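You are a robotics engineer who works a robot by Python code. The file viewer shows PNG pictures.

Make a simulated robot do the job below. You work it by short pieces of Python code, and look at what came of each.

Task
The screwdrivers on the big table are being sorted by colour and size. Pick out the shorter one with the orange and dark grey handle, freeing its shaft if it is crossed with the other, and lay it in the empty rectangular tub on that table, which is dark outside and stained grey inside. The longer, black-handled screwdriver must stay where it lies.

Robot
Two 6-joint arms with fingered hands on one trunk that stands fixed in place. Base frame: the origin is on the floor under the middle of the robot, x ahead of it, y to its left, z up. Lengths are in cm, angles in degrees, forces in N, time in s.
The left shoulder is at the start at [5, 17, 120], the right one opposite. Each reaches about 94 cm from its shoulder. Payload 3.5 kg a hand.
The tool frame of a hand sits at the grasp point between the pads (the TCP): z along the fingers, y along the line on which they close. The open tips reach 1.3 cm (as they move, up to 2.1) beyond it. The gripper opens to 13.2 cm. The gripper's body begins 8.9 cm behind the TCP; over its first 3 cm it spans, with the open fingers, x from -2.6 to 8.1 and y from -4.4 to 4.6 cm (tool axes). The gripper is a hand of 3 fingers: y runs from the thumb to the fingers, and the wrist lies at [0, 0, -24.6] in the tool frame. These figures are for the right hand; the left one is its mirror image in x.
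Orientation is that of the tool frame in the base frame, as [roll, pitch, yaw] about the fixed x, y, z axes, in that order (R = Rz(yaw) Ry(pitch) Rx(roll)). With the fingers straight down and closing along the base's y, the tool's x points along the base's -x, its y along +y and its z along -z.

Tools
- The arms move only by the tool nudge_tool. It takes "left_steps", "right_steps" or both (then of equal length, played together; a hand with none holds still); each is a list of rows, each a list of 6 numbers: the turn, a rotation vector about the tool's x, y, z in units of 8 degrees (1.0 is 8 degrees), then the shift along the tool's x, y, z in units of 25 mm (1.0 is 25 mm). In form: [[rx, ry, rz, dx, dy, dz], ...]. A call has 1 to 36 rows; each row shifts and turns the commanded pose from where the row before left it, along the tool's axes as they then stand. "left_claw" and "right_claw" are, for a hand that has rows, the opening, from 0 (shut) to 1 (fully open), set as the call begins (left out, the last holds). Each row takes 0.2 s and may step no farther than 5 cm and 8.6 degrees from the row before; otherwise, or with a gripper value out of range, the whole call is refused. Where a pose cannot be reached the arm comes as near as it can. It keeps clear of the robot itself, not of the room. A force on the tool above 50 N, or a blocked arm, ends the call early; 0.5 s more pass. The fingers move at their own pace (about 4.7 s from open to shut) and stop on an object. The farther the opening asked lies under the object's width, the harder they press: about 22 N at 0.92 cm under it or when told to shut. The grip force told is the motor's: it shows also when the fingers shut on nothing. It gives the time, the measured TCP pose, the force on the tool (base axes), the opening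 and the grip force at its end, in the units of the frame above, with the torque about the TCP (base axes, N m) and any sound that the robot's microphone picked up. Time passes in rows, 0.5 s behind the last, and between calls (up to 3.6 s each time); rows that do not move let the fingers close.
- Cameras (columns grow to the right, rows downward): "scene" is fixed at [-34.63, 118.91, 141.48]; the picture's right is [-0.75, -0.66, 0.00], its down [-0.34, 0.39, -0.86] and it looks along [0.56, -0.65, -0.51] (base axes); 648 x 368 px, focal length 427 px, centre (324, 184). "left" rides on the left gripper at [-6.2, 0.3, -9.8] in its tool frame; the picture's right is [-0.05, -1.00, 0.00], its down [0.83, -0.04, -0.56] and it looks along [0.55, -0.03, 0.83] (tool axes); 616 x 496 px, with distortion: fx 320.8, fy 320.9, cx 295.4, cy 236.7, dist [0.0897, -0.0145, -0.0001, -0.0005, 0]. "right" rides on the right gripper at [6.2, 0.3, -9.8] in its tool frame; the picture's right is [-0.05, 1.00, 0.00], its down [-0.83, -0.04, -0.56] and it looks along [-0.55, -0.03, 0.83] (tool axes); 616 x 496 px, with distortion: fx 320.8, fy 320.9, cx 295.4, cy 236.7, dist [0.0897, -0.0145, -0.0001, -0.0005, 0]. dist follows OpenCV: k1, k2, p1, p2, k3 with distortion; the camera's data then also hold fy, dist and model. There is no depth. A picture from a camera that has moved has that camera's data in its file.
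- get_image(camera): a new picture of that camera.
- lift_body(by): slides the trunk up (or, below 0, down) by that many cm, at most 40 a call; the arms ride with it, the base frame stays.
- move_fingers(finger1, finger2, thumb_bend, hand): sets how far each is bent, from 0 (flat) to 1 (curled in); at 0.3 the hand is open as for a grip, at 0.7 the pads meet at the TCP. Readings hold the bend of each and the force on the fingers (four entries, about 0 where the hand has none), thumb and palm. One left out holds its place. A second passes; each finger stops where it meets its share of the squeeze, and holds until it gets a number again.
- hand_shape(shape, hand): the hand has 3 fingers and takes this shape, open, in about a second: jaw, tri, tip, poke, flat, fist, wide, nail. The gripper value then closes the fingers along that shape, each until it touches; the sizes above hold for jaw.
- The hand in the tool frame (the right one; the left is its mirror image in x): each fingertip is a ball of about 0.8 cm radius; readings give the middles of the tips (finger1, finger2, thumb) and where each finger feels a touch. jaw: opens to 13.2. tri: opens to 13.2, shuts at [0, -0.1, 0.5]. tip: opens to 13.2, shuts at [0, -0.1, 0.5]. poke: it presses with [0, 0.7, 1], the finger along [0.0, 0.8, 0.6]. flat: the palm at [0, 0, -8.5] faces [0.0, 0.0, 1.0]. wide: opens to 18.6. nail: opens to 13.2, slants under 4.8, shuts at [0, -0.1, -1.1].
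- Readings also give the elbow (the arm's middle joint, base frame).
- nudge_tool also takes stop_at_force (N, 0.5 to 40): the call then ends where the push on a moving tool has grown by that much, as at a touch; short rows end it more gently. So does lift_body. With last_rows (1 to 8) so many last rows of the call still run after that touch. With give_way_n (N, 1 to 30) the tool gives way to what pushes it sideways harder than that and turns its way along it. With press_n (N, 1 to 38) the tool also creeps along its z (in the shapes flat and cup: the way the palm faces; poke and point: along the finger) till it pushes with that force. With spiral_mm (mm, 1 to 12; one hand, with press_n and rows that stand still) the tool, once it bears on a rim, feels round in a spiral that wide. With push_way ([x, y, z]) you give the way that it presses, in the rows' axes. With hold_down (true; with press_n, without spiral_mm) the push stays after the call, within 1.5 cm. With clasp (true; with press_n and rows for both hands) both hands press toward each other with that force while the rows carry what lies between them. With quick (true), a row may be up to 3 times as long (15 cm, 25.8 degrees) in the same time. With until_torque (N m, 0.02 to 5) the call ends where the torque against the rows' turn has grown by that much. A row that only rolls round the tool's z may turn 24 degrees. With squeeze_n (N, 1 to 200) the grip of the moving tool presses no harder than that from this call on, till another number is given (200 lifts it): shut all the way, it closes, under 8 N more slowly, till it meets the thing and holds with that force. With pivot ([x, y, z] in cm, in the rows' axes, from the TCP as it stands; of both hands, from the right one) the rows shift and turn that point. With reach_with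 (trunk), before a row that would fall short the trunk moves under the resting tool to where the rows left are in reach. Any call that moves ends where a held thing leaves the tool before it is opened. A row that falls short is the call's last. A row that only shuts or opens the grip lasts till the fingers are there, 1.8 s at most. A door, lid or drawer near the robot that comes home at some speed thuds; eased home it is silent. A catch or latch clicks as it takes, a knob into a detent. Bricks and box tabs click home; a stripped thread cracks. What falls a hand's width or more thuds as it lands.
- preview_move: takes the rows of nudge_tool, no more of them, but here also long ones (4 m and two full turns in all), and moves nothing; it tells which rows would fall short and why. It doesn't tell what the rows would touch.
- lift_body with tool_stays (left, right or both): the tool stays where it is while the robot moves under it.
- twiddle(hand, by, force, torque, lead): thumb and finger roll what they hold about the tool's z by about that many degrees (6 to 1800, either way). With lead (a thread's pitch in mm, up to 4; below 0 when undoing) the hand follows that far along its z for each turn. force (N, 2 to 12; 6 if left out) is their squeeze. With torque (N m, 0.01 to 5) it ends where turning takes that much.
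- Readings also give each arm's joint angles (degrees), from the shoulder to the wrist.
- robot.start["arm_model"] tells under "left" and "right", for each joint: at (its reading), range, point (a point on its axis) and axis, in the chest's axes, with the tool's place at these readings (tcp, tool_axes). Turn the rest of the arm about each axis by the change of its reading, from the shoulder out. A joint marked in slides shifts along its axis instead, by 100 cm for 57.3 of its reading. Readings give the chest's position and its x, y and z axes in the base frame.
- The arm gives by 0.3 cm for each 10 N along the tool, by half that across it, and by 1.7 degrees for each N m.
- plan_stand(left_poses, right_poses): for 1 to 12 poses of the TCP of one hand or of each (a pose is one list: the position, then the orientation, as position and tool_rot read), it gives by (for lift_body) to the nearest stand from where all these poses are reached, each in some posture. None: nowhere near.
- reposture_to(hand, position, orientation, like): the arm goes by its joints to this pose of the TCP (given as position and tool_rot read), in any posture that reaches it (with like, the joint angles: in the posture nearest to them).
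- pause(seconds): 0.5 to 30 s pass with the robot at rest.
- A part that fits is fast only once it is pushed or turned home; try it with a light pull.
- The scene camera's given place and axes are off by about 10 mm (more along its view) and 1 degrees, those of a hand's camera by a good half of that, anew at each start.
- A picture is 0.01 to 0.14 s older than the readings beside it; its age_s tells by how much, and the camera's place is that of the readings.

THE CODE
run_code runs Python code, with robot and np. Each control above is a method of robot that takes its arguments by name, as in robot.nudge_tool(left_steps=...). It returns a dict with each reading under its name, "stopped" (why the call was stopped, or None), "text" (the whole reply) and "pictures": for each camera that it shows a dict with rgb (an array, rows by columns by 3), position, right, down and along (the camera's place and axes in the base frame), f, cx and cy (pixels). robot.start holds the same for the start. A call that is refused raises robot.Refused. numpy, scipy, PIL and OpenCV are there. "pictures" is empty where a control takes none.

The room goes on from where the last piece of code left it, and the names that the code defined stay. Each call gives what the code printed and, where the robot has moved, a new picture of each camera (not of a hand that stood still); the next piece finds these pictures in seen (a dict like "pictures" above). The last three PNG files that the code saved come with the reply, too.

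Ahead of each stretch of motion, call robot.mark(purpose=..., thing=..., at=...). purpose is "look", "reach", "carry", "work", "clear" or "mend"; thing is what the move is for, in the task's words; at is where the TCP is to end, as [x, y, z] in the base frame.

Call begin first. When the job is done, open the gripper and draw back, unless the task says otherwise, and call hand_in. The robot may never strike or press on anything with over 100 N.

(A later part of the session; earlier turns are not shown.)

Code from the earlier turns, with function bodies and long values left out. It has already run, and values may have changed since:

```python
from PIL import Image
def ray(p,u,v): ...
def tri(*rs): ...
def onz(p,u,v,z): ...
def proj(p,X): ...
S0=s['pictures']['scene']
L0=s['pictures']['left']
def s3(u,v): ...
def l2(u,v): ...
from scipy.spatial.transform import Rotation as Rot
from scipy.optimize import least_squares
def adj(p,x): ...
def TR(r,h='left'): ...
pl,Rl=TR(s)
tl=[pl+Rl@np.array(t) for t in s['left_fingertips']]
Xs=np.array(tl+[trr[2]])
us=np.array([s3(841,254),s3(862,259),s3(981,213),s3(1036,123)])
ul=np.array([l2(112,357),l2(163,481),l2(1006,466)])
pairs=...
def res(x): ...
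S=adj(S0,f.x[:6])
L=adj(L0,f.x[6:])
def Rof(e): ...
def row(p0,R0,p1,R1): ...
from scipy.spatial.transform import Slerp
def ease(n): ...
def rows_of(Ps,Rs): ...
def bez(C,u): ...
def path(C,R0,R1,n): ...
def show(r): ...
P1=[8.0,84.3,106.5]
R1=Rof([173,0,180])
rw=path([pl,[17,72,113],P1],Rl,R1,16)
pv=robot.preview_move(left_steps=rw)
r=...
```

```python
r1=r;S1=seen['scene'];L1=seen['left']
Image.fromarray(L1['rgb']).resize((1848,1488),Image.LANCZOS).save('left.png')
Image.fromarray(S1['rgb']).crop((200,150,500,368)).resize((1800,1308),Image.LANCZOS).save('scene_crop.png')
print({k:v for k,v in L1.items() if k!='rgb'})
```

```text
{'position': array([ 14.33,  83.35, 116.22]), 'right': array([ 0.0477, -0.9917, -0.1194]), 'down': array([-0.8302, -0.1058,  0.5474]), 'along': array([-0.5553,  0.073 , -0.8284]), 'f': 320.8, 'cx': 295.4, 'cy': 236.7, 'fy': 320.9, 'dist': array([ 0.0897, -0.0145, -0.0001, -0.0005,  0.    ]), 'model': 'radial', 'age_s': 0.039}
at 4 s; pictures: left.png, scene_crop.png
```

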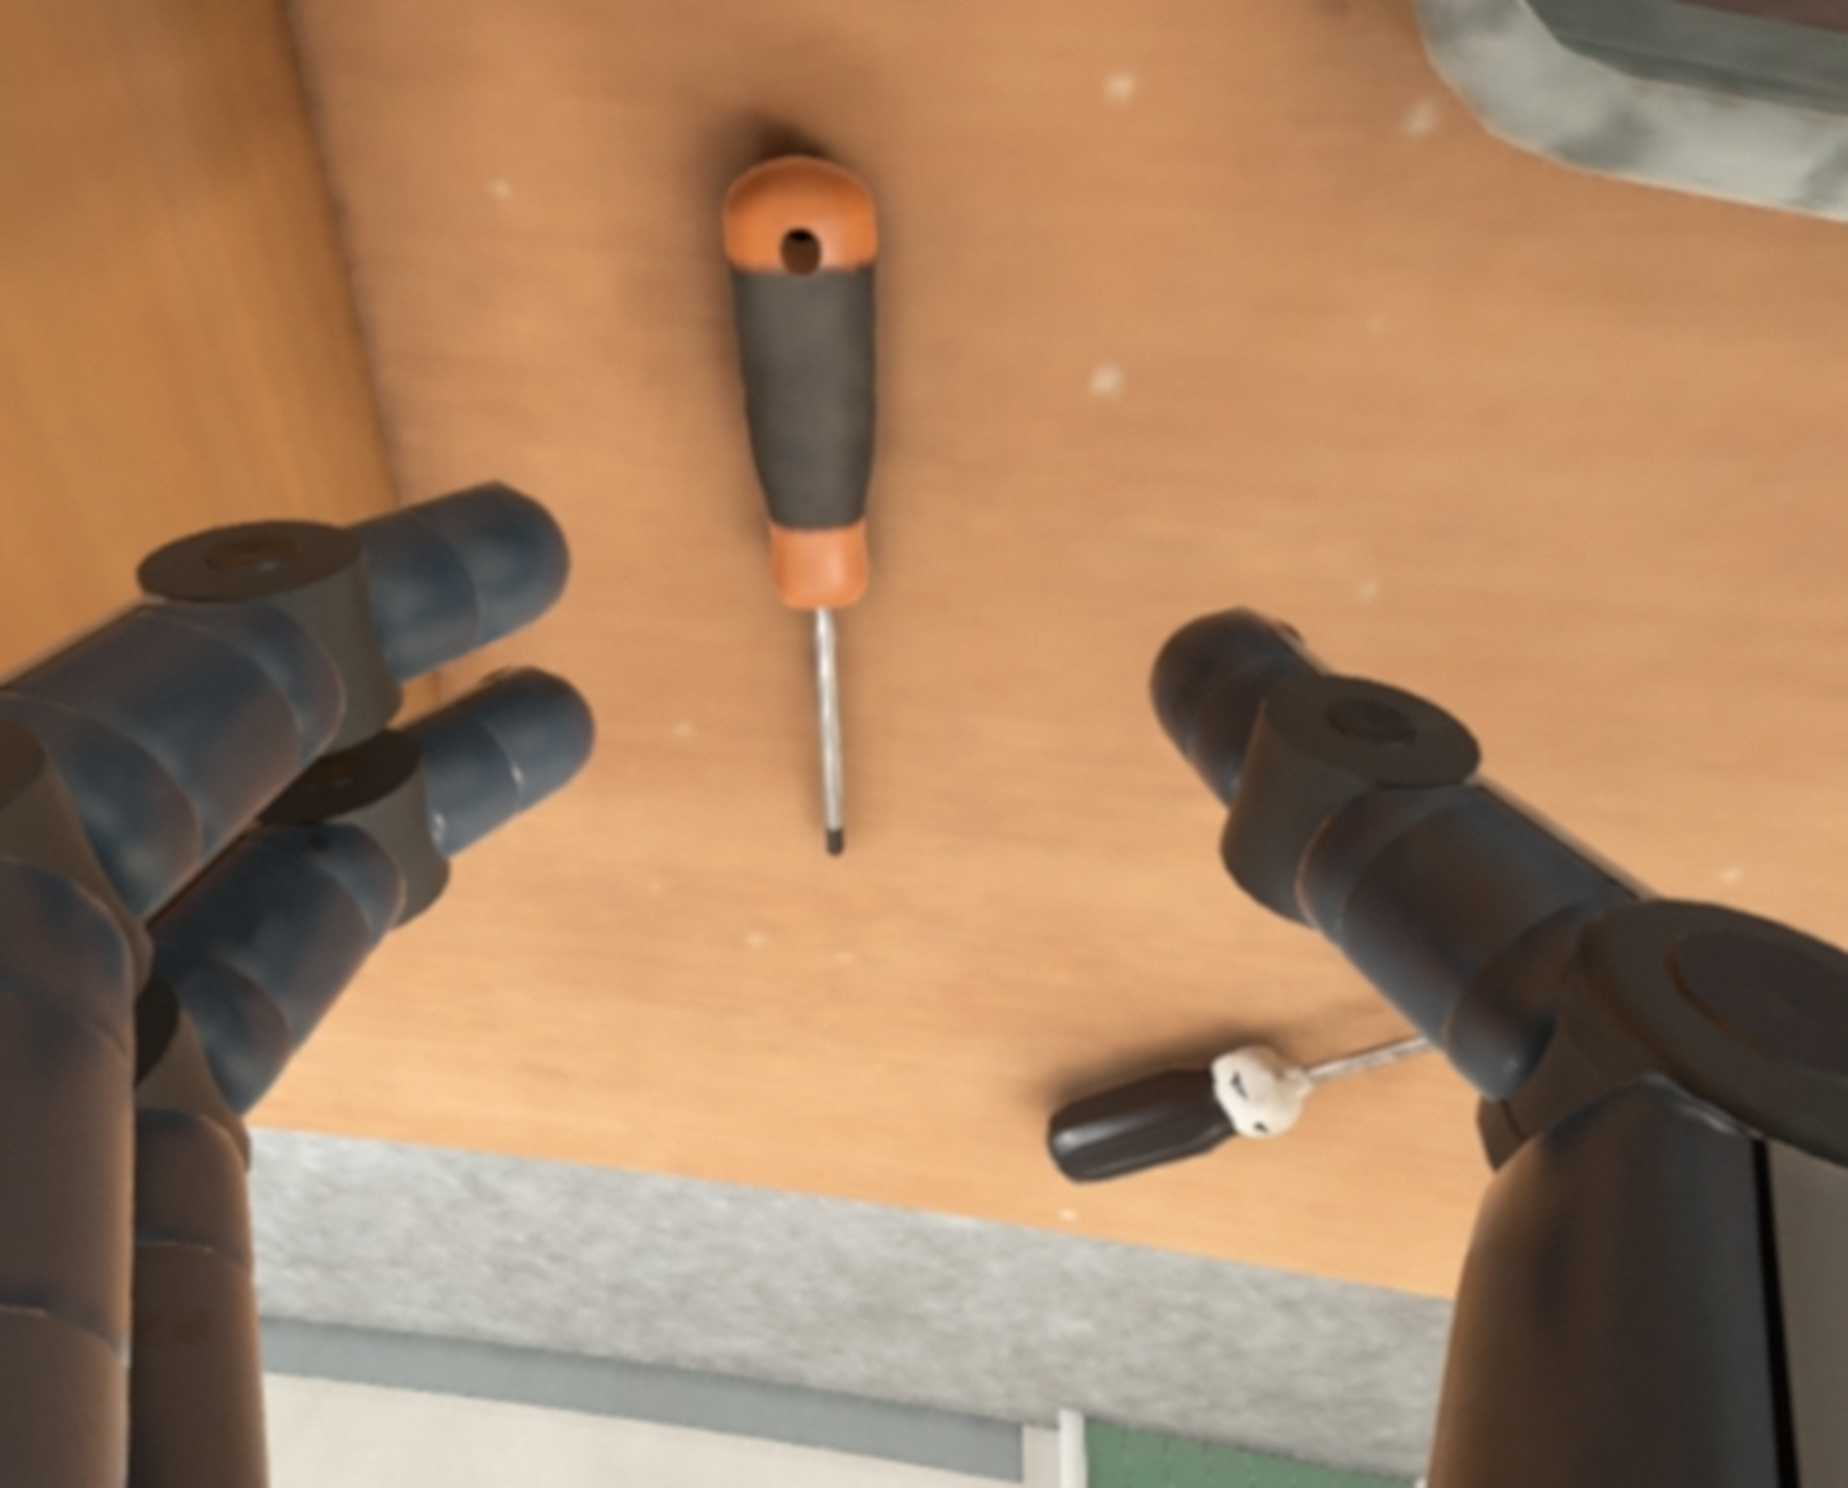

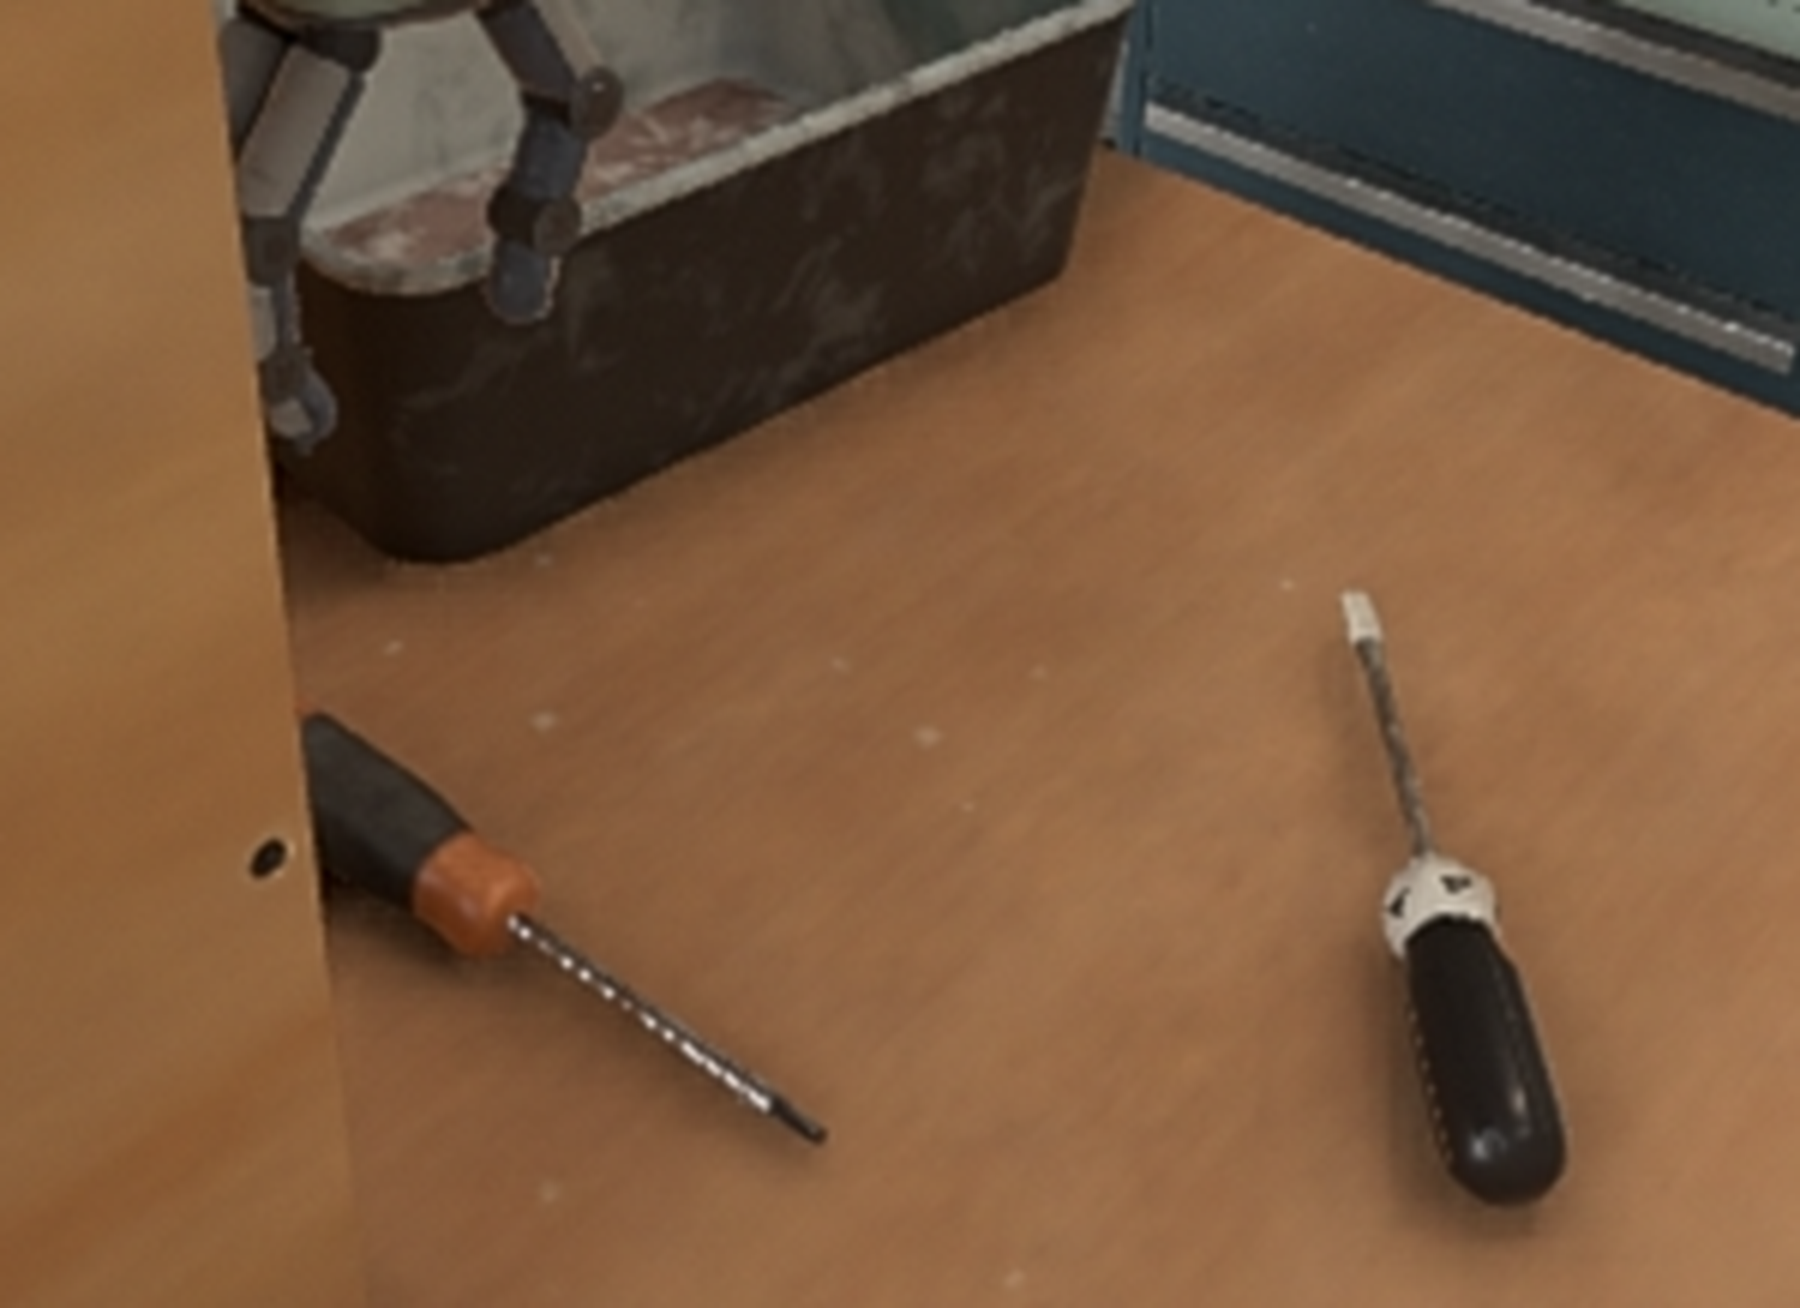

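```python
def c6(u,v): return (200+(u+.5)/6-.5,150+(v+.5)/6-.5)
l3=s3
def adjT(p,x,R): return adj(p,np.r_[R@x[:3],R@x[3:6]])
p1,Rm1=TR(r1);t1=[p1+Rm1@np.array(t) for t in r1['left_fingertips']]
print('pred tips left',proj(L1,t1)*3+1,'scene',(proj(S,t1)-[200,150])*6+2.5)
spots=[((393,648),(1119,86)),((543,720),(1106,380)),((543,560),(1419,119)),((840,664),(1368,589)),((548,1191),(684,729)),((1015,1279),(755,939)),((1287,584),(1731,875))]
obs=[{'S':c6(*a),'L1':l3(*b)} for a,b in spots]+[{'S':s3(1752,762),'L0':l2(601,910)}]
nt=len(obs)
obs+=[{'S':c6(824,1138),'L1':l3(835,854)},{'S':c6(772,1104),'L1':l3(834,829)},{'S':c6(1440,912),'L1':l3(1257,1091),'L0':l2(247,856)}]
X0=np.array([tri(*[ray({'S':S,'L0':L,'L1':L1}[k],*v) for k,v in o.items()])[0] for o in obs]);print(X0)
u1=np.array([l3(488,563),l3(527,734),l3(1229,688)])
def cams(x): return {'S':adj(S0,x[:6]),'L0':adjT(L0,x[6:12],Rl),'L1':adjT(L1,x[6:12],Rm1)}
def res2(x):
    C=cams(x);X=x[13:].reshape(-1,3)
    r=list(((proj(C['S'],Xs)-us)/0.8).ravel())+list(((proj(C['L0'],tl)-ul)/4).ravel())+list(((proj(C['L1'],t1)-u1)/3).ravel())
    r+=list(((proj(C['S'],[t1[1],t1[2]])-np.array([c6(303,412),c6(520,291)]))/0.9).ravel())
    for o,P in zip(obs,X):
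        for k,v in o.items(): r+=list((proj(C[k],P)[0]-v)/(0.5 if k=='S' else 1.0))
    r+=list((X[:nt,2]-x[12])/0.02)
    r+=list(x[:3]/0.7)+list(x[3:6]/0.8)+list(x[6:9]/0.4)+list(x[9:12]/0.4)
    return np.array(r)
f2=least_squares(res2,np.r_[np.zeros(12),91,X0.ravel()]);print(f2.x[:13].round(2),np.abs(res2(f2.x)).max(),f2.x[13:].reshape(-1,3).round(2))
print('sd',np.sqrt(np.diag(np.linalg.inv(f2.jac.T@f2.jac)))[:13].round(2))
C=cams(f2.x);zt=f2.x[12]
for n,a in [('end',(800,156)),('wl',(725,225)),('wr',(877,225)),('ml',(742,380)),('mr',(877,380)),('nl',(768,520)),('nr',(866,520)),('collar',(822,600)),('tip',(835,854))]:
    print(n,onz(C['L1'],*l3(*a),zt+1.7))
print('scene collar',tri(ray(C['S'],*c6(511,920)),ray(C['L1'],*l3(822,590))))
print('box',onz(C['L1'],*l3(290,0),zt),onz(C['L1'],*l3(400,490),zt),onz(C['L1'],*l3(440,690),zt))
```

```text
pred tips left [[ 531.73707254  571.8915656 ]
 [ 559.0365381   740.85590685]
 [1226.40268485  694.8126522 ]] scene [[233.11075389 376.16364954]
 [294.79910166 414.32981233]
 [512.11063002 288.26872601]]
[[ 13.64  81.17  90.96]
 [  7.83  80.4   91.02]
 [ 13.3   75.02  90.82]
 [  2.9   72.64  90.96]
 [ -4.09  91.93  91.29]
 [-13.65  88.59  92.22]
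 [ -5.16  60.31  91.03]
 [-29.46  40.93  90.85]
 [ -8.28  86.81  91.81]
 [ -6.87  86.92  92.06]
 [-16.17  71.17  92.73]]
[-5.50e-01  2.80e-01  1.90e-01  3.60e-01  1.11e+00  1.23e+00  5.50e-01
  2.30e-01 -5.60e-01  3.20e-01 -7.00e-02  4.40e-01  9.10e+01] 16.569048425683178 [[ 13.44  81.22  91.  ]
 [  7.7   80.39  91.  ]
 [ 13.1   75.15  91.  ]
 [  2.81  72.6   91.  ]
 [ -4.21  91.94  91.  ]
 [-13.98  87.58  91.04]
 [ -5.29  60.02  91.  ]
 [-30.25  40.45  91.  ]
 [ -8.38  86.69  91.4 ]
 [ -6.94  86.84  91.66]
 [-16.38  70.82  92.39]]
sd [0.17 0.18 0.12 0.33 0.19 0.35 0.2  0.16 0.2  0.06 0.08 0.08 0.17]
end [11.98 87.59 92.7 ]
wl [10.6  89.24 92.7 ]
wr [10.86 85.93 92.7 ]
ml [ 7.4  88.98 92.7 ]
mr [ 7.7  85.77 92.7 ]
nl [ 3.96 88.42 92.7 ]
nr [ 4.23 85.88 92.7 ]
collar [ 1.82 86.97 92.7 ]
tip [-7.32 86.36 92.7 ]
scene collar (array([ 1.88, 87.2 , 92.06]), [0.15, 0.15])
box [13.63 98.76 91.  ] [ 2.92 99.18 91.  ] [-3.78 99.48 91.  ]
at 4 s; pictures: none, as the robot has not moved
```

```python
obs.pop(5);nt-=1;X0=np.delete(X0,5,0)
f2=least_squares(res2,np.r_[np.zeros(12),91,X0.ravel()],loss='soft_l1');print(f2.x[:13].round(2),res2(f2.x).round(1),f2.x[13:].reshape(-1,3).round(2))
C=cams(f2.x);zt=f2.x[12]
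for n,a in [('end',(800,156)),('wl',(725,225)),('wr',(877,225)),('ml',(742,380)),('mr',(877,380)),('nl',(768,520)),('nr',(866,520)),('collar',(822,600)),('tip',(835,854))]:
    print(n,onz(C['L1'],*l3(*a),zt+1.6),onz(L1,*l3(*a),zt+1.6))
print('scene collar',tri(ray(C['S'],*c6(511,920)),ray(C['L1'],*l3(822,600))))
print('box',onz(C['L1'],*l3(290,0),zt),onz(C['L1'],*l3(400,490),zt),onz(C['L1'],*l3(440,690),zt))
for n,a,b in pairs: print(n,tri(ray(C['S'],*s3(*a)),ray(C['L0'],*l2(*b))))
for z in (102.5,103.2):
    print('rim S',[onz(C['S'],*s3(*a),z) for a in [(800,592),(1000,515),(1162,438),(968,353),(710,432),(722,548)]])
    print('rim L0 inner',[onz(C['L0'],*l2(*a),z) for a in [(170,358),(540,422),(588,480),(520,780),(490,800),(150,775)]])
    print('rim L1',[onz(C['L1'],*l3(*a),z) for a in [(1415,0),(1490,130),(1848,222),(1525,0),(1620,72),(1848,118)]])
print('floor',[onz(C['L0'],*l2(*a),zt+.4) for a in [(180,568),(505,604),(538,430)]],[onz(C['S'],*s3(*a),zt+.4) for a in [(765,568),(960,488),(995,502)]])
```

```text
[-2.300e-01 -0.000e+00  5.400e-01  3.000e-01  8.000e-02  8.900e-01
  1.400e-01  1.700e-01  1.700e-01  2.900e-01 -2.400e-01  3.400e-01
  9.112e+01] [ 0.5 -0.1  1.2  0.1 -0.1  0.4 -0.3  0.  -0.6  0.3 -0.2  1.   0.7 -0.3
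  0.7 -0.5  0.1  0.2 -1.  -0.4  0.1  0.4 -0.3 -0.4 -0.6 -0.2  0.2  0.3
 -0.   0.1  0.  -0.  -0.2 -0.1  0.   0.1 -0.1  0.2  0.1  0.1  0.   0.3
  0.2 -0.3  0.4 -0.  -0.1 -0.5  0.  -0.3 -0.3  0.5 -0.4  0.2  0.6  0.4
  0.6 -0.2 -0.8 -0.6 -0.1 -0.1 -0.3  0.3  0.3 -0.3 -0.1  0.  -0.   0.
  0.1  0.1 -0.1 -0.3 -0.   0.8  0.4  0.1  1.1  0.3  0.4  0.4  0.7 -0.6
  0.9] [[ 13.43  81.2   91.12]
 [  7.69  80.41  91.12]
 [ 13.03  75.18  91.12]
 [  2.78  72.75  91.12]
 [ -4.12  91.85  91.13]
 [ -5.28  60.45  91.13]
 [-29.66  41.25  91.12]
 [ -8.31  86.72  91.73]
 [ -6.88  86.87  91.98]
 [-16.18  71.27  92.76]]
end [12.05 87.62 92.72] [12.37 87.94 92.72]
wl [10.69 89.29 92.72] [10.99 89.63 92.72]
wr [10.91 85.96 92.72] [11.22 86.25 92.72]
ml [ 7.47 89.07 92.72] [ 7.72 89.4  92.72]
mr [ 7.73 85.84 92.72] [ 8.   86.12 92.72]
nl [ 4.   88.55 92.72] [ 4.21 88.86 92.72]
nr [ 4.25 85.99 92.72] [ 4.47 86.26 92.72]
collar [ 1.84 87.12 92.72] [ 2.02 87.4  92.72]
tip [-7.34 86.63 92.72] [-7.26 86.87 92.72]
scene collar (array([ 1.75, 87.23, 92.47]), [0.08, 0.08])
box [13.84 98.8  91.12] [ 3.11 99.36 91.12] [-3.61 99.76 91.12]
corner (array([-29.66,  41.18,  91.04]), [0.01, 0.01])
collar (array([-16.04,  71.16,  92.93]), [0.08, 0.08])
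hend (array([-20.98,  77.14,  92.83]), [0.1, 0.1])
tub near corner (array([ 10.26,  48.17, 102.92]), [0.13, 0.13])
tub far corner (array([ 31.54,  45.34, 102.67]), [0.08, 0.08])
rim S [array([ 14.61,  78.76, 102.5 ]), array([ 11.95,  64.07, 102.5 ]), array([ 10.69,  47.67, 102.5 ]), array([ 31.82,  44.91, 102.5 ]), array([ 35.59,  68.66, 102.5 ]), array([ 21.93,  78.58, 102.5 ])]
rim L0 inner [array([ 33.38,  58.06, 102.5 ]), array([ 31.75,  46.85, 102.5 ]), array([ 29.47,  45.14, 102.5 ]), array([ 10.93,  47.73, 102.5 ]), array([  9.12,  49.3 , 102.5 ]), array([ 11.33,  65.34, 102.5 ])]
rim L1 [array([ 14.49,  79.27, 102.5 ]), array([ 13.41,  78.1 , 102.5 ]), array([ 12.63,  74.24, 102.5 ]), array([ 14.5 ,  78.22, 102.5 ]), array([ 13.92,  77.06, 102.5 ]), array([ 13.55,  74.77, 102.5 ])]
rim S [array([ 13.75,  79.47, 103.2 ]), array([ 11.14,  65.03, 103.2 ]), array([  9.9 ,  48.92, 103.2 ]), array([ 30.65,  46.21, 103.2 ]), array([ 34.37,  69.55, 103.2 ]), array([ 20.94,  79.29, 103.2 ])]
rim L0 inner [array([ 33.72,  57.59, 103.2 ]), array([ 32.14,  46.8 , 103.2 ]), array([ 29.95,  45.16, 103.2 ]), array([ 12.1 ,  47.66, 103.2 ]), array([ 10.36,  49.16, 103.2 ]), array([ 12.49,  64.61, 103.2 ])]
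rim L1 [array([ 14.47,  79.47, 103.2 ]), array([ 13.45,  78.36, 103.2 ]), array([ 12.7,  74.7, 103.2]), array([ 14.47,  78.48, 103.2 ]), array([ 13.93,  77.38, 103.2 ]), array([ 13.57,  75.21, 103.2 ])]
floor [array([14.42, 68.87, 91.52]), array([12.  , 49.72, 91.52]), array([25.04, 47.64, 91.52])] [array([32.61, 67.18, 91.52]), array([30.29, 47.63, 91.52]), array([26.45, 47.53, 91.52])]
at 4 s; pictures: none, as the robot has not moved
```

```python
G=np.array([6.8,87.4,92.8]);RG=Rof([175,0,182.6])
P2=G+[0,-0.1,3.0]
rw=path([p1,[7.0,87.0,100.5],P2],Rm1,RG,8)
pv=robot.preview_move(left_steps=rw+[row(P2,RG,G,RG)]);print(pv['text'])
if 'every row is in reach' in pv['text']:
    robot.mark(purpose='reach',thing='shorter screwdriver with the orange and dark grey handle',at=G.tolist())
    r=robot.nudge_tool(left_steps=rw,left_claw=0.41);show(r)
```

```text
max step cm 2.2514302612527795 deg 0.6214300573926987
every row is in reach
left fingertips at the last pose, as now bent (base frame): [[7.7, 91.7, 92.7], [5.3, 91.6, 92.7], [6.9, 83.3, 92.0]]
stopped None
time_s 6.6
left_position [6.67, 87.36, 95.73]
left_tool_rot [174.9, 0.0, -177.3]
left_ft_force [0.0, 0.2, -0.1]
left_torque [-0.01, 0.0, 0.0]
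left_opening 5.47
left_grip_force 0.1
left_finger forces [0.1, 0.0, 0.0, 0.1, 0.1, 0.0]
left_fingertips [[-1.24, 3.45, 0.45], [1.15, 3.52, 0.43], [0.02, -3.62, 0.42]]
left_joint angles [88.5, 90.4, 0.0, 14.9, -0.4, -85.3, 4.3]
chest position [-0.03, 0.06, 119.96]
at 7 s; pictures: scene, left
```

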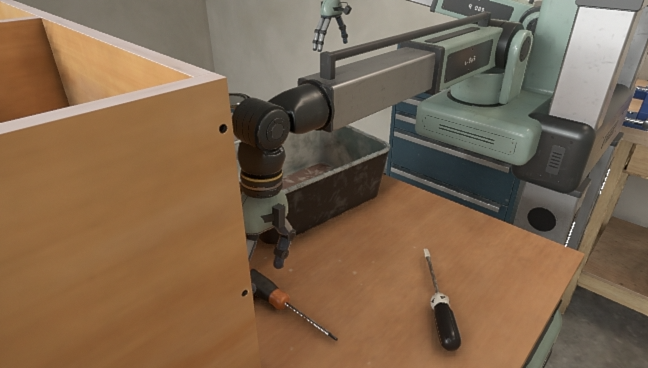

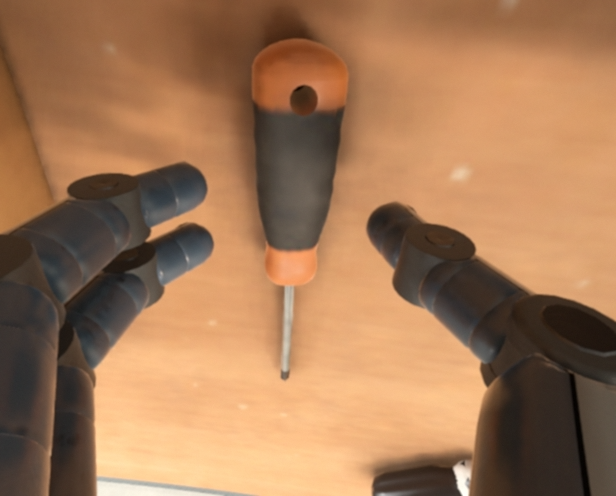

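```python
r2=r;p2,Rm2=TR(r2);L2=adjT(seen['left'],f2.x[6:12],Rm2)
for n,a,b in [('spotB',(1106,380),(460,174)),('spotA',(1119,86),(510,2)),('spot',(498,188),(110,48)),('spotE',(684,729),(212,322)),('hole',(801,251),(303.5,99.5)),('tip',(835,854),(285,378))]:
    print(n,tri(ray(C['L1'],*l3(*a)),ray(L2,*b)))
for z in (92.5,92.8,93.1):
    print(z,[onz(L2,*a,z) for a in [(252,80),(349,80),(257,185),(334,185),(266,245),(318,245),(300,39)]], onz(C['L1'],*l3(725,225),z),onz(C['L1'],*l3(877,225),z))
```

```text
spotB (array([ 7.77, 80.5 , 91.74]), [0.08, 0.08])
spotA (array([13.34, 81.22, 91.59]), [0.12, 0.12])
spot (array([10.45, 95.86, 89.37]), [0.11, 0.11])
spotE (array([-3.8 , 91.65, 91.59]), [0.06, 0.06])
hole (array([10.65, 87.14, 95.32]), [0.07, 0.07])
tip (array([-7.93, 86.66, 92.04]), [0.07, 0.07])
92.5 [array([10.44, 89.17, 92.5 ]), array([10.81, 85.77, 92.5 ]), array([ 6.43, 88.89, 92.5 ]), array([ 6.88, 85.63, 92.5 ]), array([ 3.33, 88.36, 92.5 ]), array([ 3.72, 85.88, 92.5 ]), array([11.8 , 87.59, 92.5 ])] [10.65 89.35 92.5 ] [10.88 85.99 92.5 ]
92.8 [array([10.49, 89.11, 92.8 ]), array([10.85, 85.8 , 92.8 ]), array([ 6.58, 88.84, 92.8 ]), array([ 7.01, 85.66, 92.8 ]), array([ 3.55, 88.32, 92.8 ]), array([ 3.93, 85.9 , 92.8 ]), array([11.82, 87.57, 92.8 ])] [10.7  89.27 92.8 ] [10.92 85.95 92.8 ]
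93.1 [array([10.54, 89.05, 93.1 ]), array([10.89, 85.82, 93.1 ]), array([ 6.72, 88.79, 93.1 ]), array([ 7.15, 85.68, 93.1 ]), array([ 3.77, 88.29, 93.1 ]), array([ 4.14, 85.92, 93.1 ]), array([11.83, 87.55, 93.1 ])] [10.74 89.19 93.1 ] [10.96 85.92 93.1 ]
at 7 s; pictures: none, as the robot has not moved
```

```python
G=np.array([6.75,87.33,92.85])
rw=path([p2,G],Rm2,Rm2,6)
r=robot.nudge_tool(left_steps=rw,stop_at_force=3);show(r)
if not r['stopped'] and abs(r['left_ft_force'][2])<2.5:
    r=robot.nudge_tool(left_steps=[[0]*6],left_claw=0.0,squeeze_n=15);show(r);print(r['text'])
```

```text
max step cm 0.7203167705947146 deg 0.0
stopped None
time_s 8.6
left_position [6.72, 87.36, 93.01]
left_tool_rot [175.0, 0.1, -177.3]
left_ft_force [0.4, 0.0, 0.3]
left_torque [-0.01, -0.01, 0.0]
left_opening 5.47
left_grip_force 0.1
left_finger forces [0.1, 0.0, 0.0, 0.0, 0.0, 0.0]
left_fingertips [[-1.24, 3.45, 0.45], [1.15, 3.52, 0.43], [0.02, -3.62, 0.42]]
left_joint angles [88.4, 88.0, 0.0, 14.9, -0.3, -83.0, 4.3]
chest position [-0.03, 0.06, 119.96]
stopped None
time_s 10.4
left_position [6.87, 87.24, 92.87]
left_tool_rot [175.0, 0.1, -177.3]
left_ft_force [-0.7, 0.1, 0.1]
left_torque [0.0, 0.0, 0.02]
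left_opening 2.71
left_grip_force 15.7
left_finger forces [6.9, 6.5, 0.0, 0.0, 13.3, 0.1]
left_fingertips [[-1.19, 2.15, 0.48], [1.17, 2.24, 0.56], [-0.01, -2.08, 0.42]]
left_joint angles [88.3, 88.0, 0.0, 14.9, -0.3, -82.9, 4.3]
chest position [-0.01, 0.17, 120.01]
left_touch [[-1.09, 1.68, 0.56], [1.09, 1.58, 0.56], [-0.12, -1.53, 0.23]]
time_s: 10.4
left_position: [6.87, 87.24, 92.87]
left_tool_rot: [175.0, 0.1, -177.3]
left_ft_force: [-0.7, 0.1, 0.1]
left_mean force: [-0.23, 0.03, 0.21]
left_torque: [0.0, 0.0, 0.02]
left_opening: 2.71
left_grip_force: 15.7
left_shape: jaw
left_bend: [0.61, 0.62, 0.62]
left_finger forces: [6.9, 6.5, 0.0, 0.0, 13.3, 0.1]
left_fingertips: [[-1.19, 2.15, 0.48], [1.17, 2.24, 0.56], [-0.01, -2.08, 0.42]]
left_touch: [[-1.09, 1.68, 0.56], [1.09, 1.58, 0.56], [-0.12, -1.53, 0.23]]
left_joint angles: [88.3, 88.0, 0.0, 14.9, -0.3, -82.9, 4.3]
left_elbow: [6.66, 75.08, 118.06]
right_position: [65.53, 2.55, 108.42]
right_tool_rot: [-179.8, 0.0, 179.9]
right_ft_force: [-0.2, -0.4, 0.3]
right_mean force: [-0.21, -0.08, -0.13]
right_torque: [0.0, -0.02, 0.03]
right_opening: 13.17
right_grip_force: 0.0
right_shape: jaw
right_bend: [0.3, 0.3, 0.3]
right_finger forces: [0.0, 0.0, 0.0, 0.1, 0.0, 0.0]
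right_fingertips: [[1.17, 7.4, 0.52], [-1.15, 7.39, 0.44], [0.01, -7.54, 0.36]]
right_joint angles: [-17.8, 101.6, 0.0, 13.2, 0.0, -101.6, -72.2]
right_elbow: [56.12, -0.36, 130.85]
left joints allow a turn about the tool's z of: [170.0, -160.0]
trunk travel left (down, up): [-68.5, 2.5]
chest position: [-0.01, 0.17, 120.01]
chest axes: [[1.0, 0.0, 0.0003], [0.0, 1.0, -0.001], [-0.0003, 0.001, 1.0]]
at 10 s; pictures: scene, left
```

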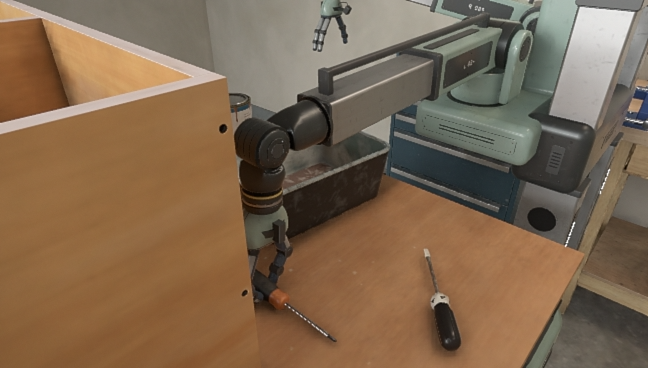

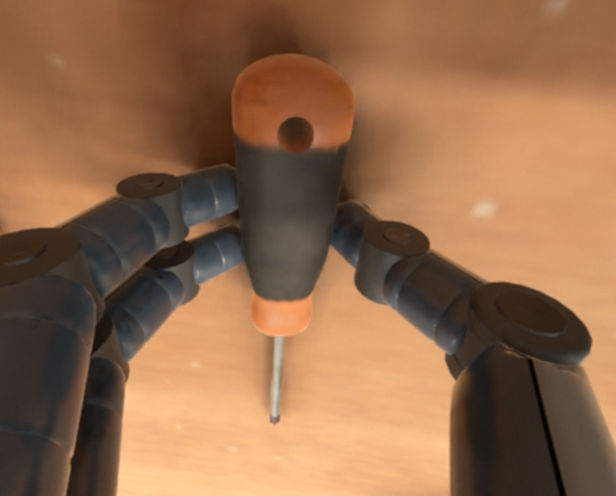

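```python
r3=r;p3,Rm3=TR(r3);L3=seen['left']
ax=np.array([np.cos(np.radians(82)),np.sin(np.radians(82)),0]);ay=np.array([-ax[1],ax[0],0]);ctr=np.array([22.8,62.0,102.9])
P4=np.array([23.3,65.7,106.0]);R4=Rof([180,0,262])
n=26;u=ease(n)
Ps=[bez([p3,[6.9,86.6,107],[7.5,83,115],[23.3,65.7,114],P4],x) for x in u]
t=np.clip((np.arange(n+1)-6)/19,0,1);w=0.5-0.5*np.cos(np.pi*t)
Rs=Slerp([0,1],Rot.from_matrix([Rm3,R4]))(np.clip(w,0,1)).as_matrix()
rim=np.array([ctr+a*16.3*ax+b*11.3*ay for k in np.linspace(-1,1,40) for a,b in((k,1),(k,-1),(1,k),(-1,k))])
pts=np.array([[x,0,0.5] for x in np.linspace(-5.3,15.3,12)]+[[0,-3,0.5],[0,3,.5],[0,-5.5,-5],[-8.1,-4.4,-8.9],[-8.1,4.4,-8.9]])
cl=[np.linalg.norm((P+pts@R.T)[:,None]-rim[None],axis=2).min() for P,R in zip(Ps,Rs)];print(np.round(cl,1))
rw=rows_of(Ps,Rs)
pv=robot.preview_move(left_steps=rw);print(pv['text'])
if 'every row is in reach' in pv['text'] and min(cl[8:])>4.5:
    robot.mark(purpose='carry',thing='orange and dark grey screwdriver into the rectangular tub',at=[23.3,65.7,93.3])
    r=robot.nudge_tool(left_steps=rw);show(r)
```

```text
[3.3 3.2 3.  2.8 3.1 4.1 5.5 7.  6.4 6.  5.7 5.9 6.4 7.2 8.1 8.3 8.2 7.9
 7.4 7.8 8.6 7.5 6.6 6.  5.6 5.5 5.4]
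max step cm 2.625605713258931 deg 6.559046961429908
every row is in reach
left fingertips at the last pose, as now bent (base frame): [[21.2, 67.2, 105.5], [20.9, 64.9, 105.5], [25.3, 65.4, 105.6]]
stopped None
time_s 15.9
left_position [23.32, 65.81, 106.14]
left_tool_rot [179.9, 0.2, -98.1]
left_ft_force [-0.1, 0.2, -1.4]
left_torque [0.03, -0.06, -0.01]
left_opening 2.73
left_grip_force 15.1
left_finger forces [7.5, 6.3, 0.0, 0.0, 13.7, 0.0]
left_fingertips [[-1.19, 2.15, 0.48], [1.17, 2.24, 0.56], [-0.01, -2.08, 0.42]]
left_joint angles [69.4, 101.8, 0.0, 6.3, -0.2, -101.5, 102.6]
chest position [0.01, 0.14, 120.01]
left_touch [[-1.13, 1.75, 0.56], [1.08, 1.65, 0.54], [-0.11, -1.5, 0.31]]
at 16 s; pictures: scene, left
```

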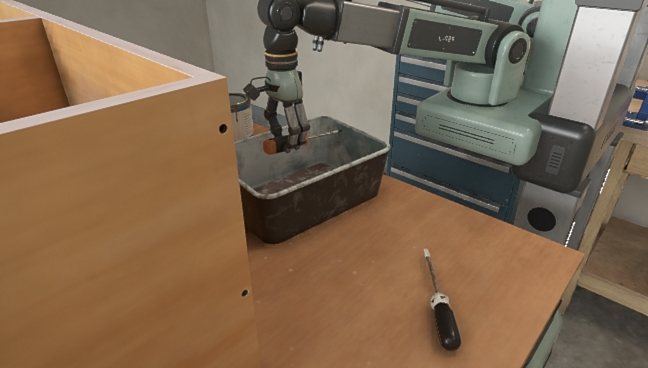

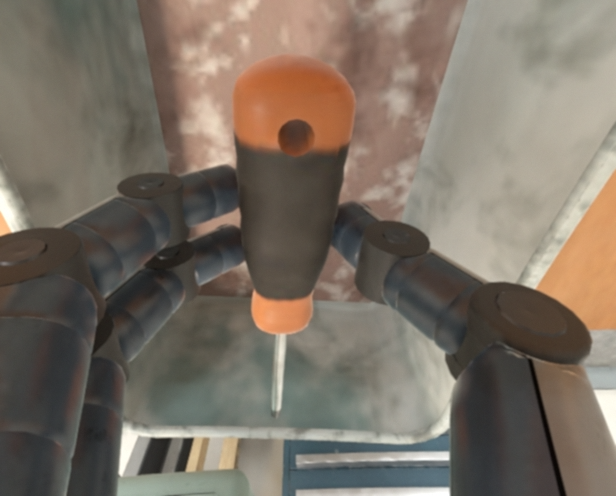

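```python
r4=r;p4,Rm4=TR(r4);L4=adjT(seen['left'],f2.x[6:12],Rm4)
T=lambda X:(Rm4.T@(X-p4)).round(1)
for z in (91.5,92.2):
    print('floor',[T(onz(L4,*a,z)) for a in [(137,0),(168,170),(467,0),(402,220),(200,294),(360,302)]])
    print('floor L0',[T(onz(C['L0'],*l2(*a),z)) for a in [(180,568),(505,604),(538,430)]],[T(onz(C['S'],*s3(*a),z)) for a in [(765,568),(960,488)]])
print('rim',[T(onz(L4,*a,102.8)) for a in [(150,430),(400,439),(600,175),(530,280),(8,200)]])
print('rim back',[T(onz(C['S'],*s3(*a),102.8)) for a in [(722,545),(760,580)]],T(onz(C['L1'],*l3(1525,0),102.8)))
Image.fromarray(seen['scene']['rgb']).crop((200,50,420,260)).resize((1320,1260),Image.LANCZOS).save('scene_crop.png')
```

```text
floor [array([-5.8,  9.4, 14.7]), array([ 4.4,  9.6, 14.6]), array([-6.7, -9.7, 14.6]), array([ 8. , -9.6, 14.6]), array([17.5,  8.6, 14.6]), array([17.9, -7.6, 14.6])]
floor L0 [array([-1.7,  9.2, 14.7]), array([17.6,  8.9, 14.6]), array([17.8, -4.3, 14.6])] [array([-2.6, -9.1, 14.6]), array([17.1, -9.5, 14.6])]
floor [array([-5.8,  9.1, 14. ]), array([ 4.1,  9.3, 13.9]), array([-6.7, -9.4, 13.9]), array([ 7.6, -9.3, 13.9]), array([16.8,  8.4, 13.9]), array([17.2, -7.4, 13.9])]
floor L0 [array([-1.3,  8.5, 14. ]), array([17.6,  8.2, 13.9]), array([17.8, -4.7, 13.9])] [array([-3.2, -8.1, 13.9]), array([16.2, -8.5, 13.9])]
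rim [array([20.2,  9.6,  3.3]), array([20.7, -9.1,  3.3]), array([ -0.9, -12.1,   3.3]), array([  4.6, -11.9,   3.3]), array([ 1.4, 11.9,  3.4])]
rim back [array([-12.5,   3.3,   3.4]), array([-12.9,   8.3,   3.4])] [-11.1  10.5   3.4]
at 16 s; pictures: scene_crop.png
```

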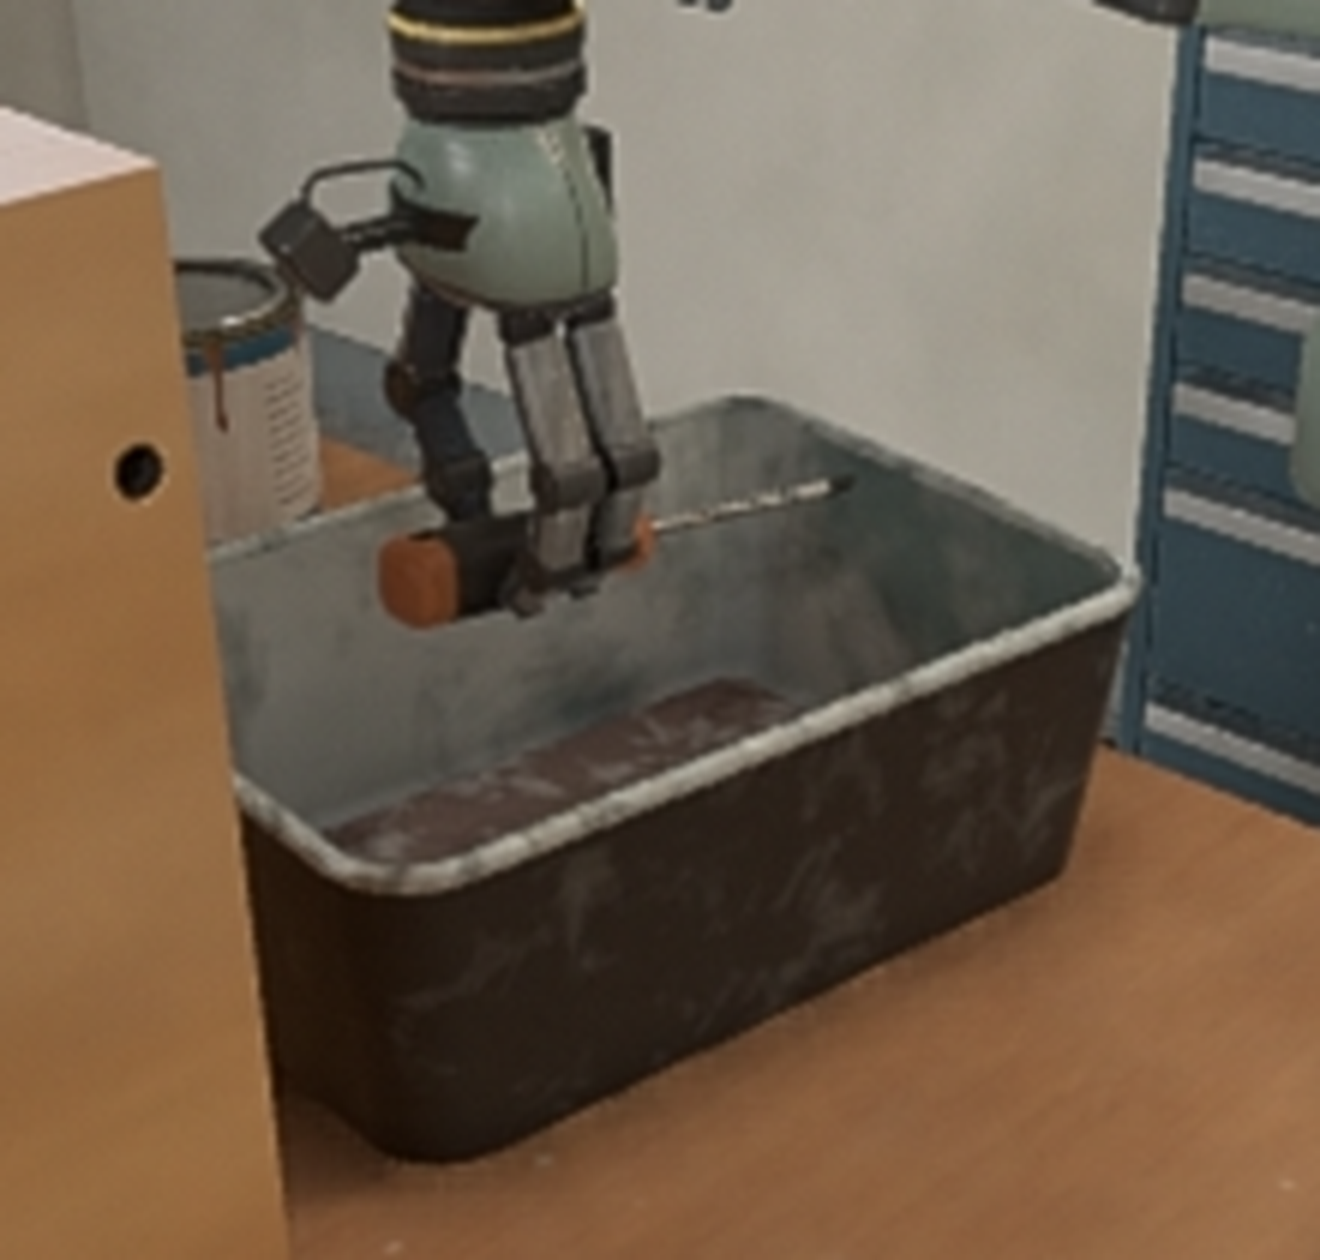

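```python
P5=p4+[0,0,94.8-p4[2]]
r=robot.nudge_tool(left_steps=path([p4,P5],Rm4,Rm4,8));show(r)
if not r['stopped'] and r['left_ft_force'][2]<1.5:
    r=robot.nudge_tool(left_steps=[[0,0,0,0,0,0.08]]*11,stop_at_force=2.5);show(r)
```

```text
max step cm 2.169815061510065 deg 0.0
stopped None
time_s 18.7
left_position [23.26, 65.54, 94.75]
left_tool_rot [179.9, 0.2, -98.0]
left_ft_force [-0.4, 0.8, -1.3]
left_torque [0.05, -0.01, -0.02]
left_opening 2.73
left_grip_force 15.0
left_finger forces [7.5, 6.4, 0.1, 0.1, 13.7, 0.0]
left_fingertips [[-1.19, 2.15, 0.48], [1.17, 2.24, 0.56], [-0.01, -2.08, 0.42]]
left_joint angles [69.3, 89.4, 0.0, 5.6, -0.1, -89.2, 102.6]
chest position [0.01, 0.14, 120.01]
left_touch [[-1.1, 1.66, 0.65], [1.04, 1.65, 0.49], [-0.04, -1.47, 0.31]]
stopped stopped in row 9 (left hand): the force on the tool changed by as much as was asked; the commanded pose now lies on the row's line, as far along as the tool got
time_s 21.0
left_position [23.06, 65.66, 93.34]
left_tool_rot [179.9, 0.1, -98.0]
left_ft_force [-0.6, 0.5, 0.4]
left_torque [0.0, 0.05, 0.0]
left_opening 2.8
left_grip_force 14.8
left_finger forces [7.5, 7.4, 0.0, 0.0, 14.8, 0.1]
left_fingertips [[-1.21, 2.08, 0.45], [1.17, 2.07, 0.56], [-0.03, -2.16, 0.41]]
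left_joint angles [69.4, 87.9, 0.0, 5.7, -0.1, -87.7, 102.6]
chest position [0.01, 0.14, 120.0]
left_touch [[-1.05, 1.58, 0.5], [1.12, 1.49, 0.44], [-0.08, -1.59, 0.27]]
at 21 s; pictures: scene, left
```

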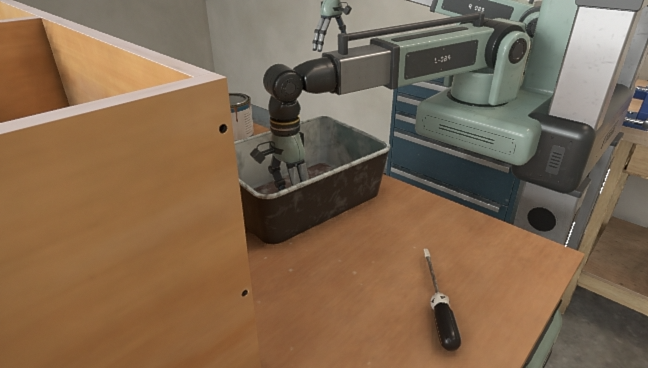

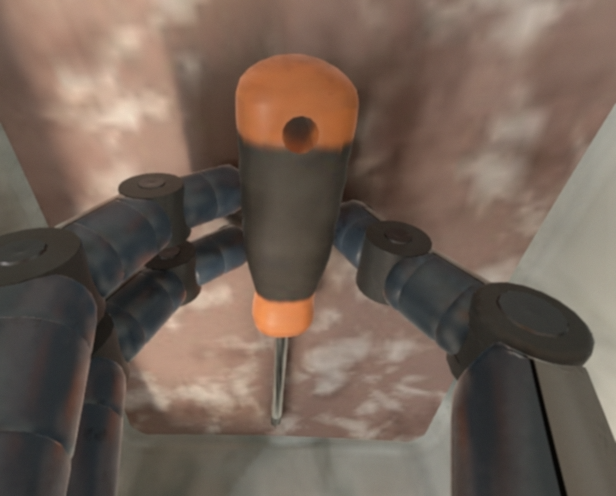

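```python
p6,Rm6=TR(r);P7=p6+[0,0,113-p6[2]]
robot.mark(purpose='clear',thing='orange and dark grey screwdriver in the tub',at=P7.tolist())
r=robot.nudge_tool(left_steps=[[0]*6],left_claw=0.45);show(r)
if r['left_opening']>5:
    r=robot.nudge_tool(left_steps=path([p6,P7],Rm6,Rm6,12),left_claw=1.0);show(r)
```

```text
stopped None
time_s 22.7
left_position [23.08, 65.67, 93.37]
left_tool_rot [179.9, 0.2, -98.0]
left_ft_force [-0.2, 0.8, 0.1]
left_torque [0.02, 0.02, 0.03]
left_opening 5.91
left_grip_force 0.0
left_finger forces [0.0, 0.0, 0.0, 0.1, 0.0, 0.1]
left_fingertips [[-1.23, 3.75, 0.48], [1.15, 3.68, 0.48], [-0.05, -3.94, 0.35]]
left_joint angles [69.4, 87.9, 0.0, 5.7, -0.1, -87.7, 102.6]
chest position [0.01, 0.13, 120.01]
max step cm 2.544191213357792 deg 0.0
stopped None
time_s 25.7
left_position [23.16, 65.81, 112.86]
left_tool_rot [179.9, 0.2, -98.0]
left_ft_force [0.0, 0.1, 0.4]
left_torque [0.0, -0.01, -0.02]
left_opening 13.14
left_grip_force 0.0
left_finger forces [0.0, 0.0, 0.0, 0.0, 0.0, 0.0]
left_fingertips [[-1.19, 7.46, 0.5], [1.23, 7.41, 0.49], [-0.01, -7.57, 0.36]]
left_joint angles [69.4, 108.9, 0.0, 7.3, -0.1, -108.7, 102.5]
chest position [0.01, 0.14, 120.01]
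at 26 s; pictures: scene, left
```

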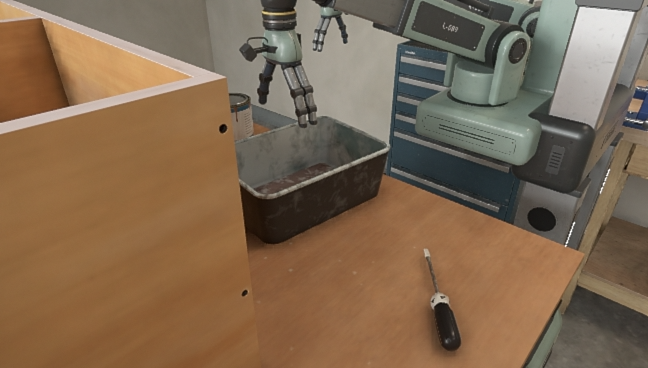

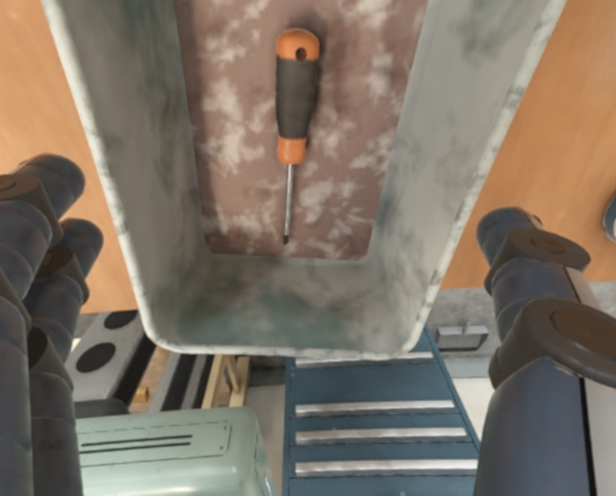

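Request:
hand_in()

```text
Handed in.
```

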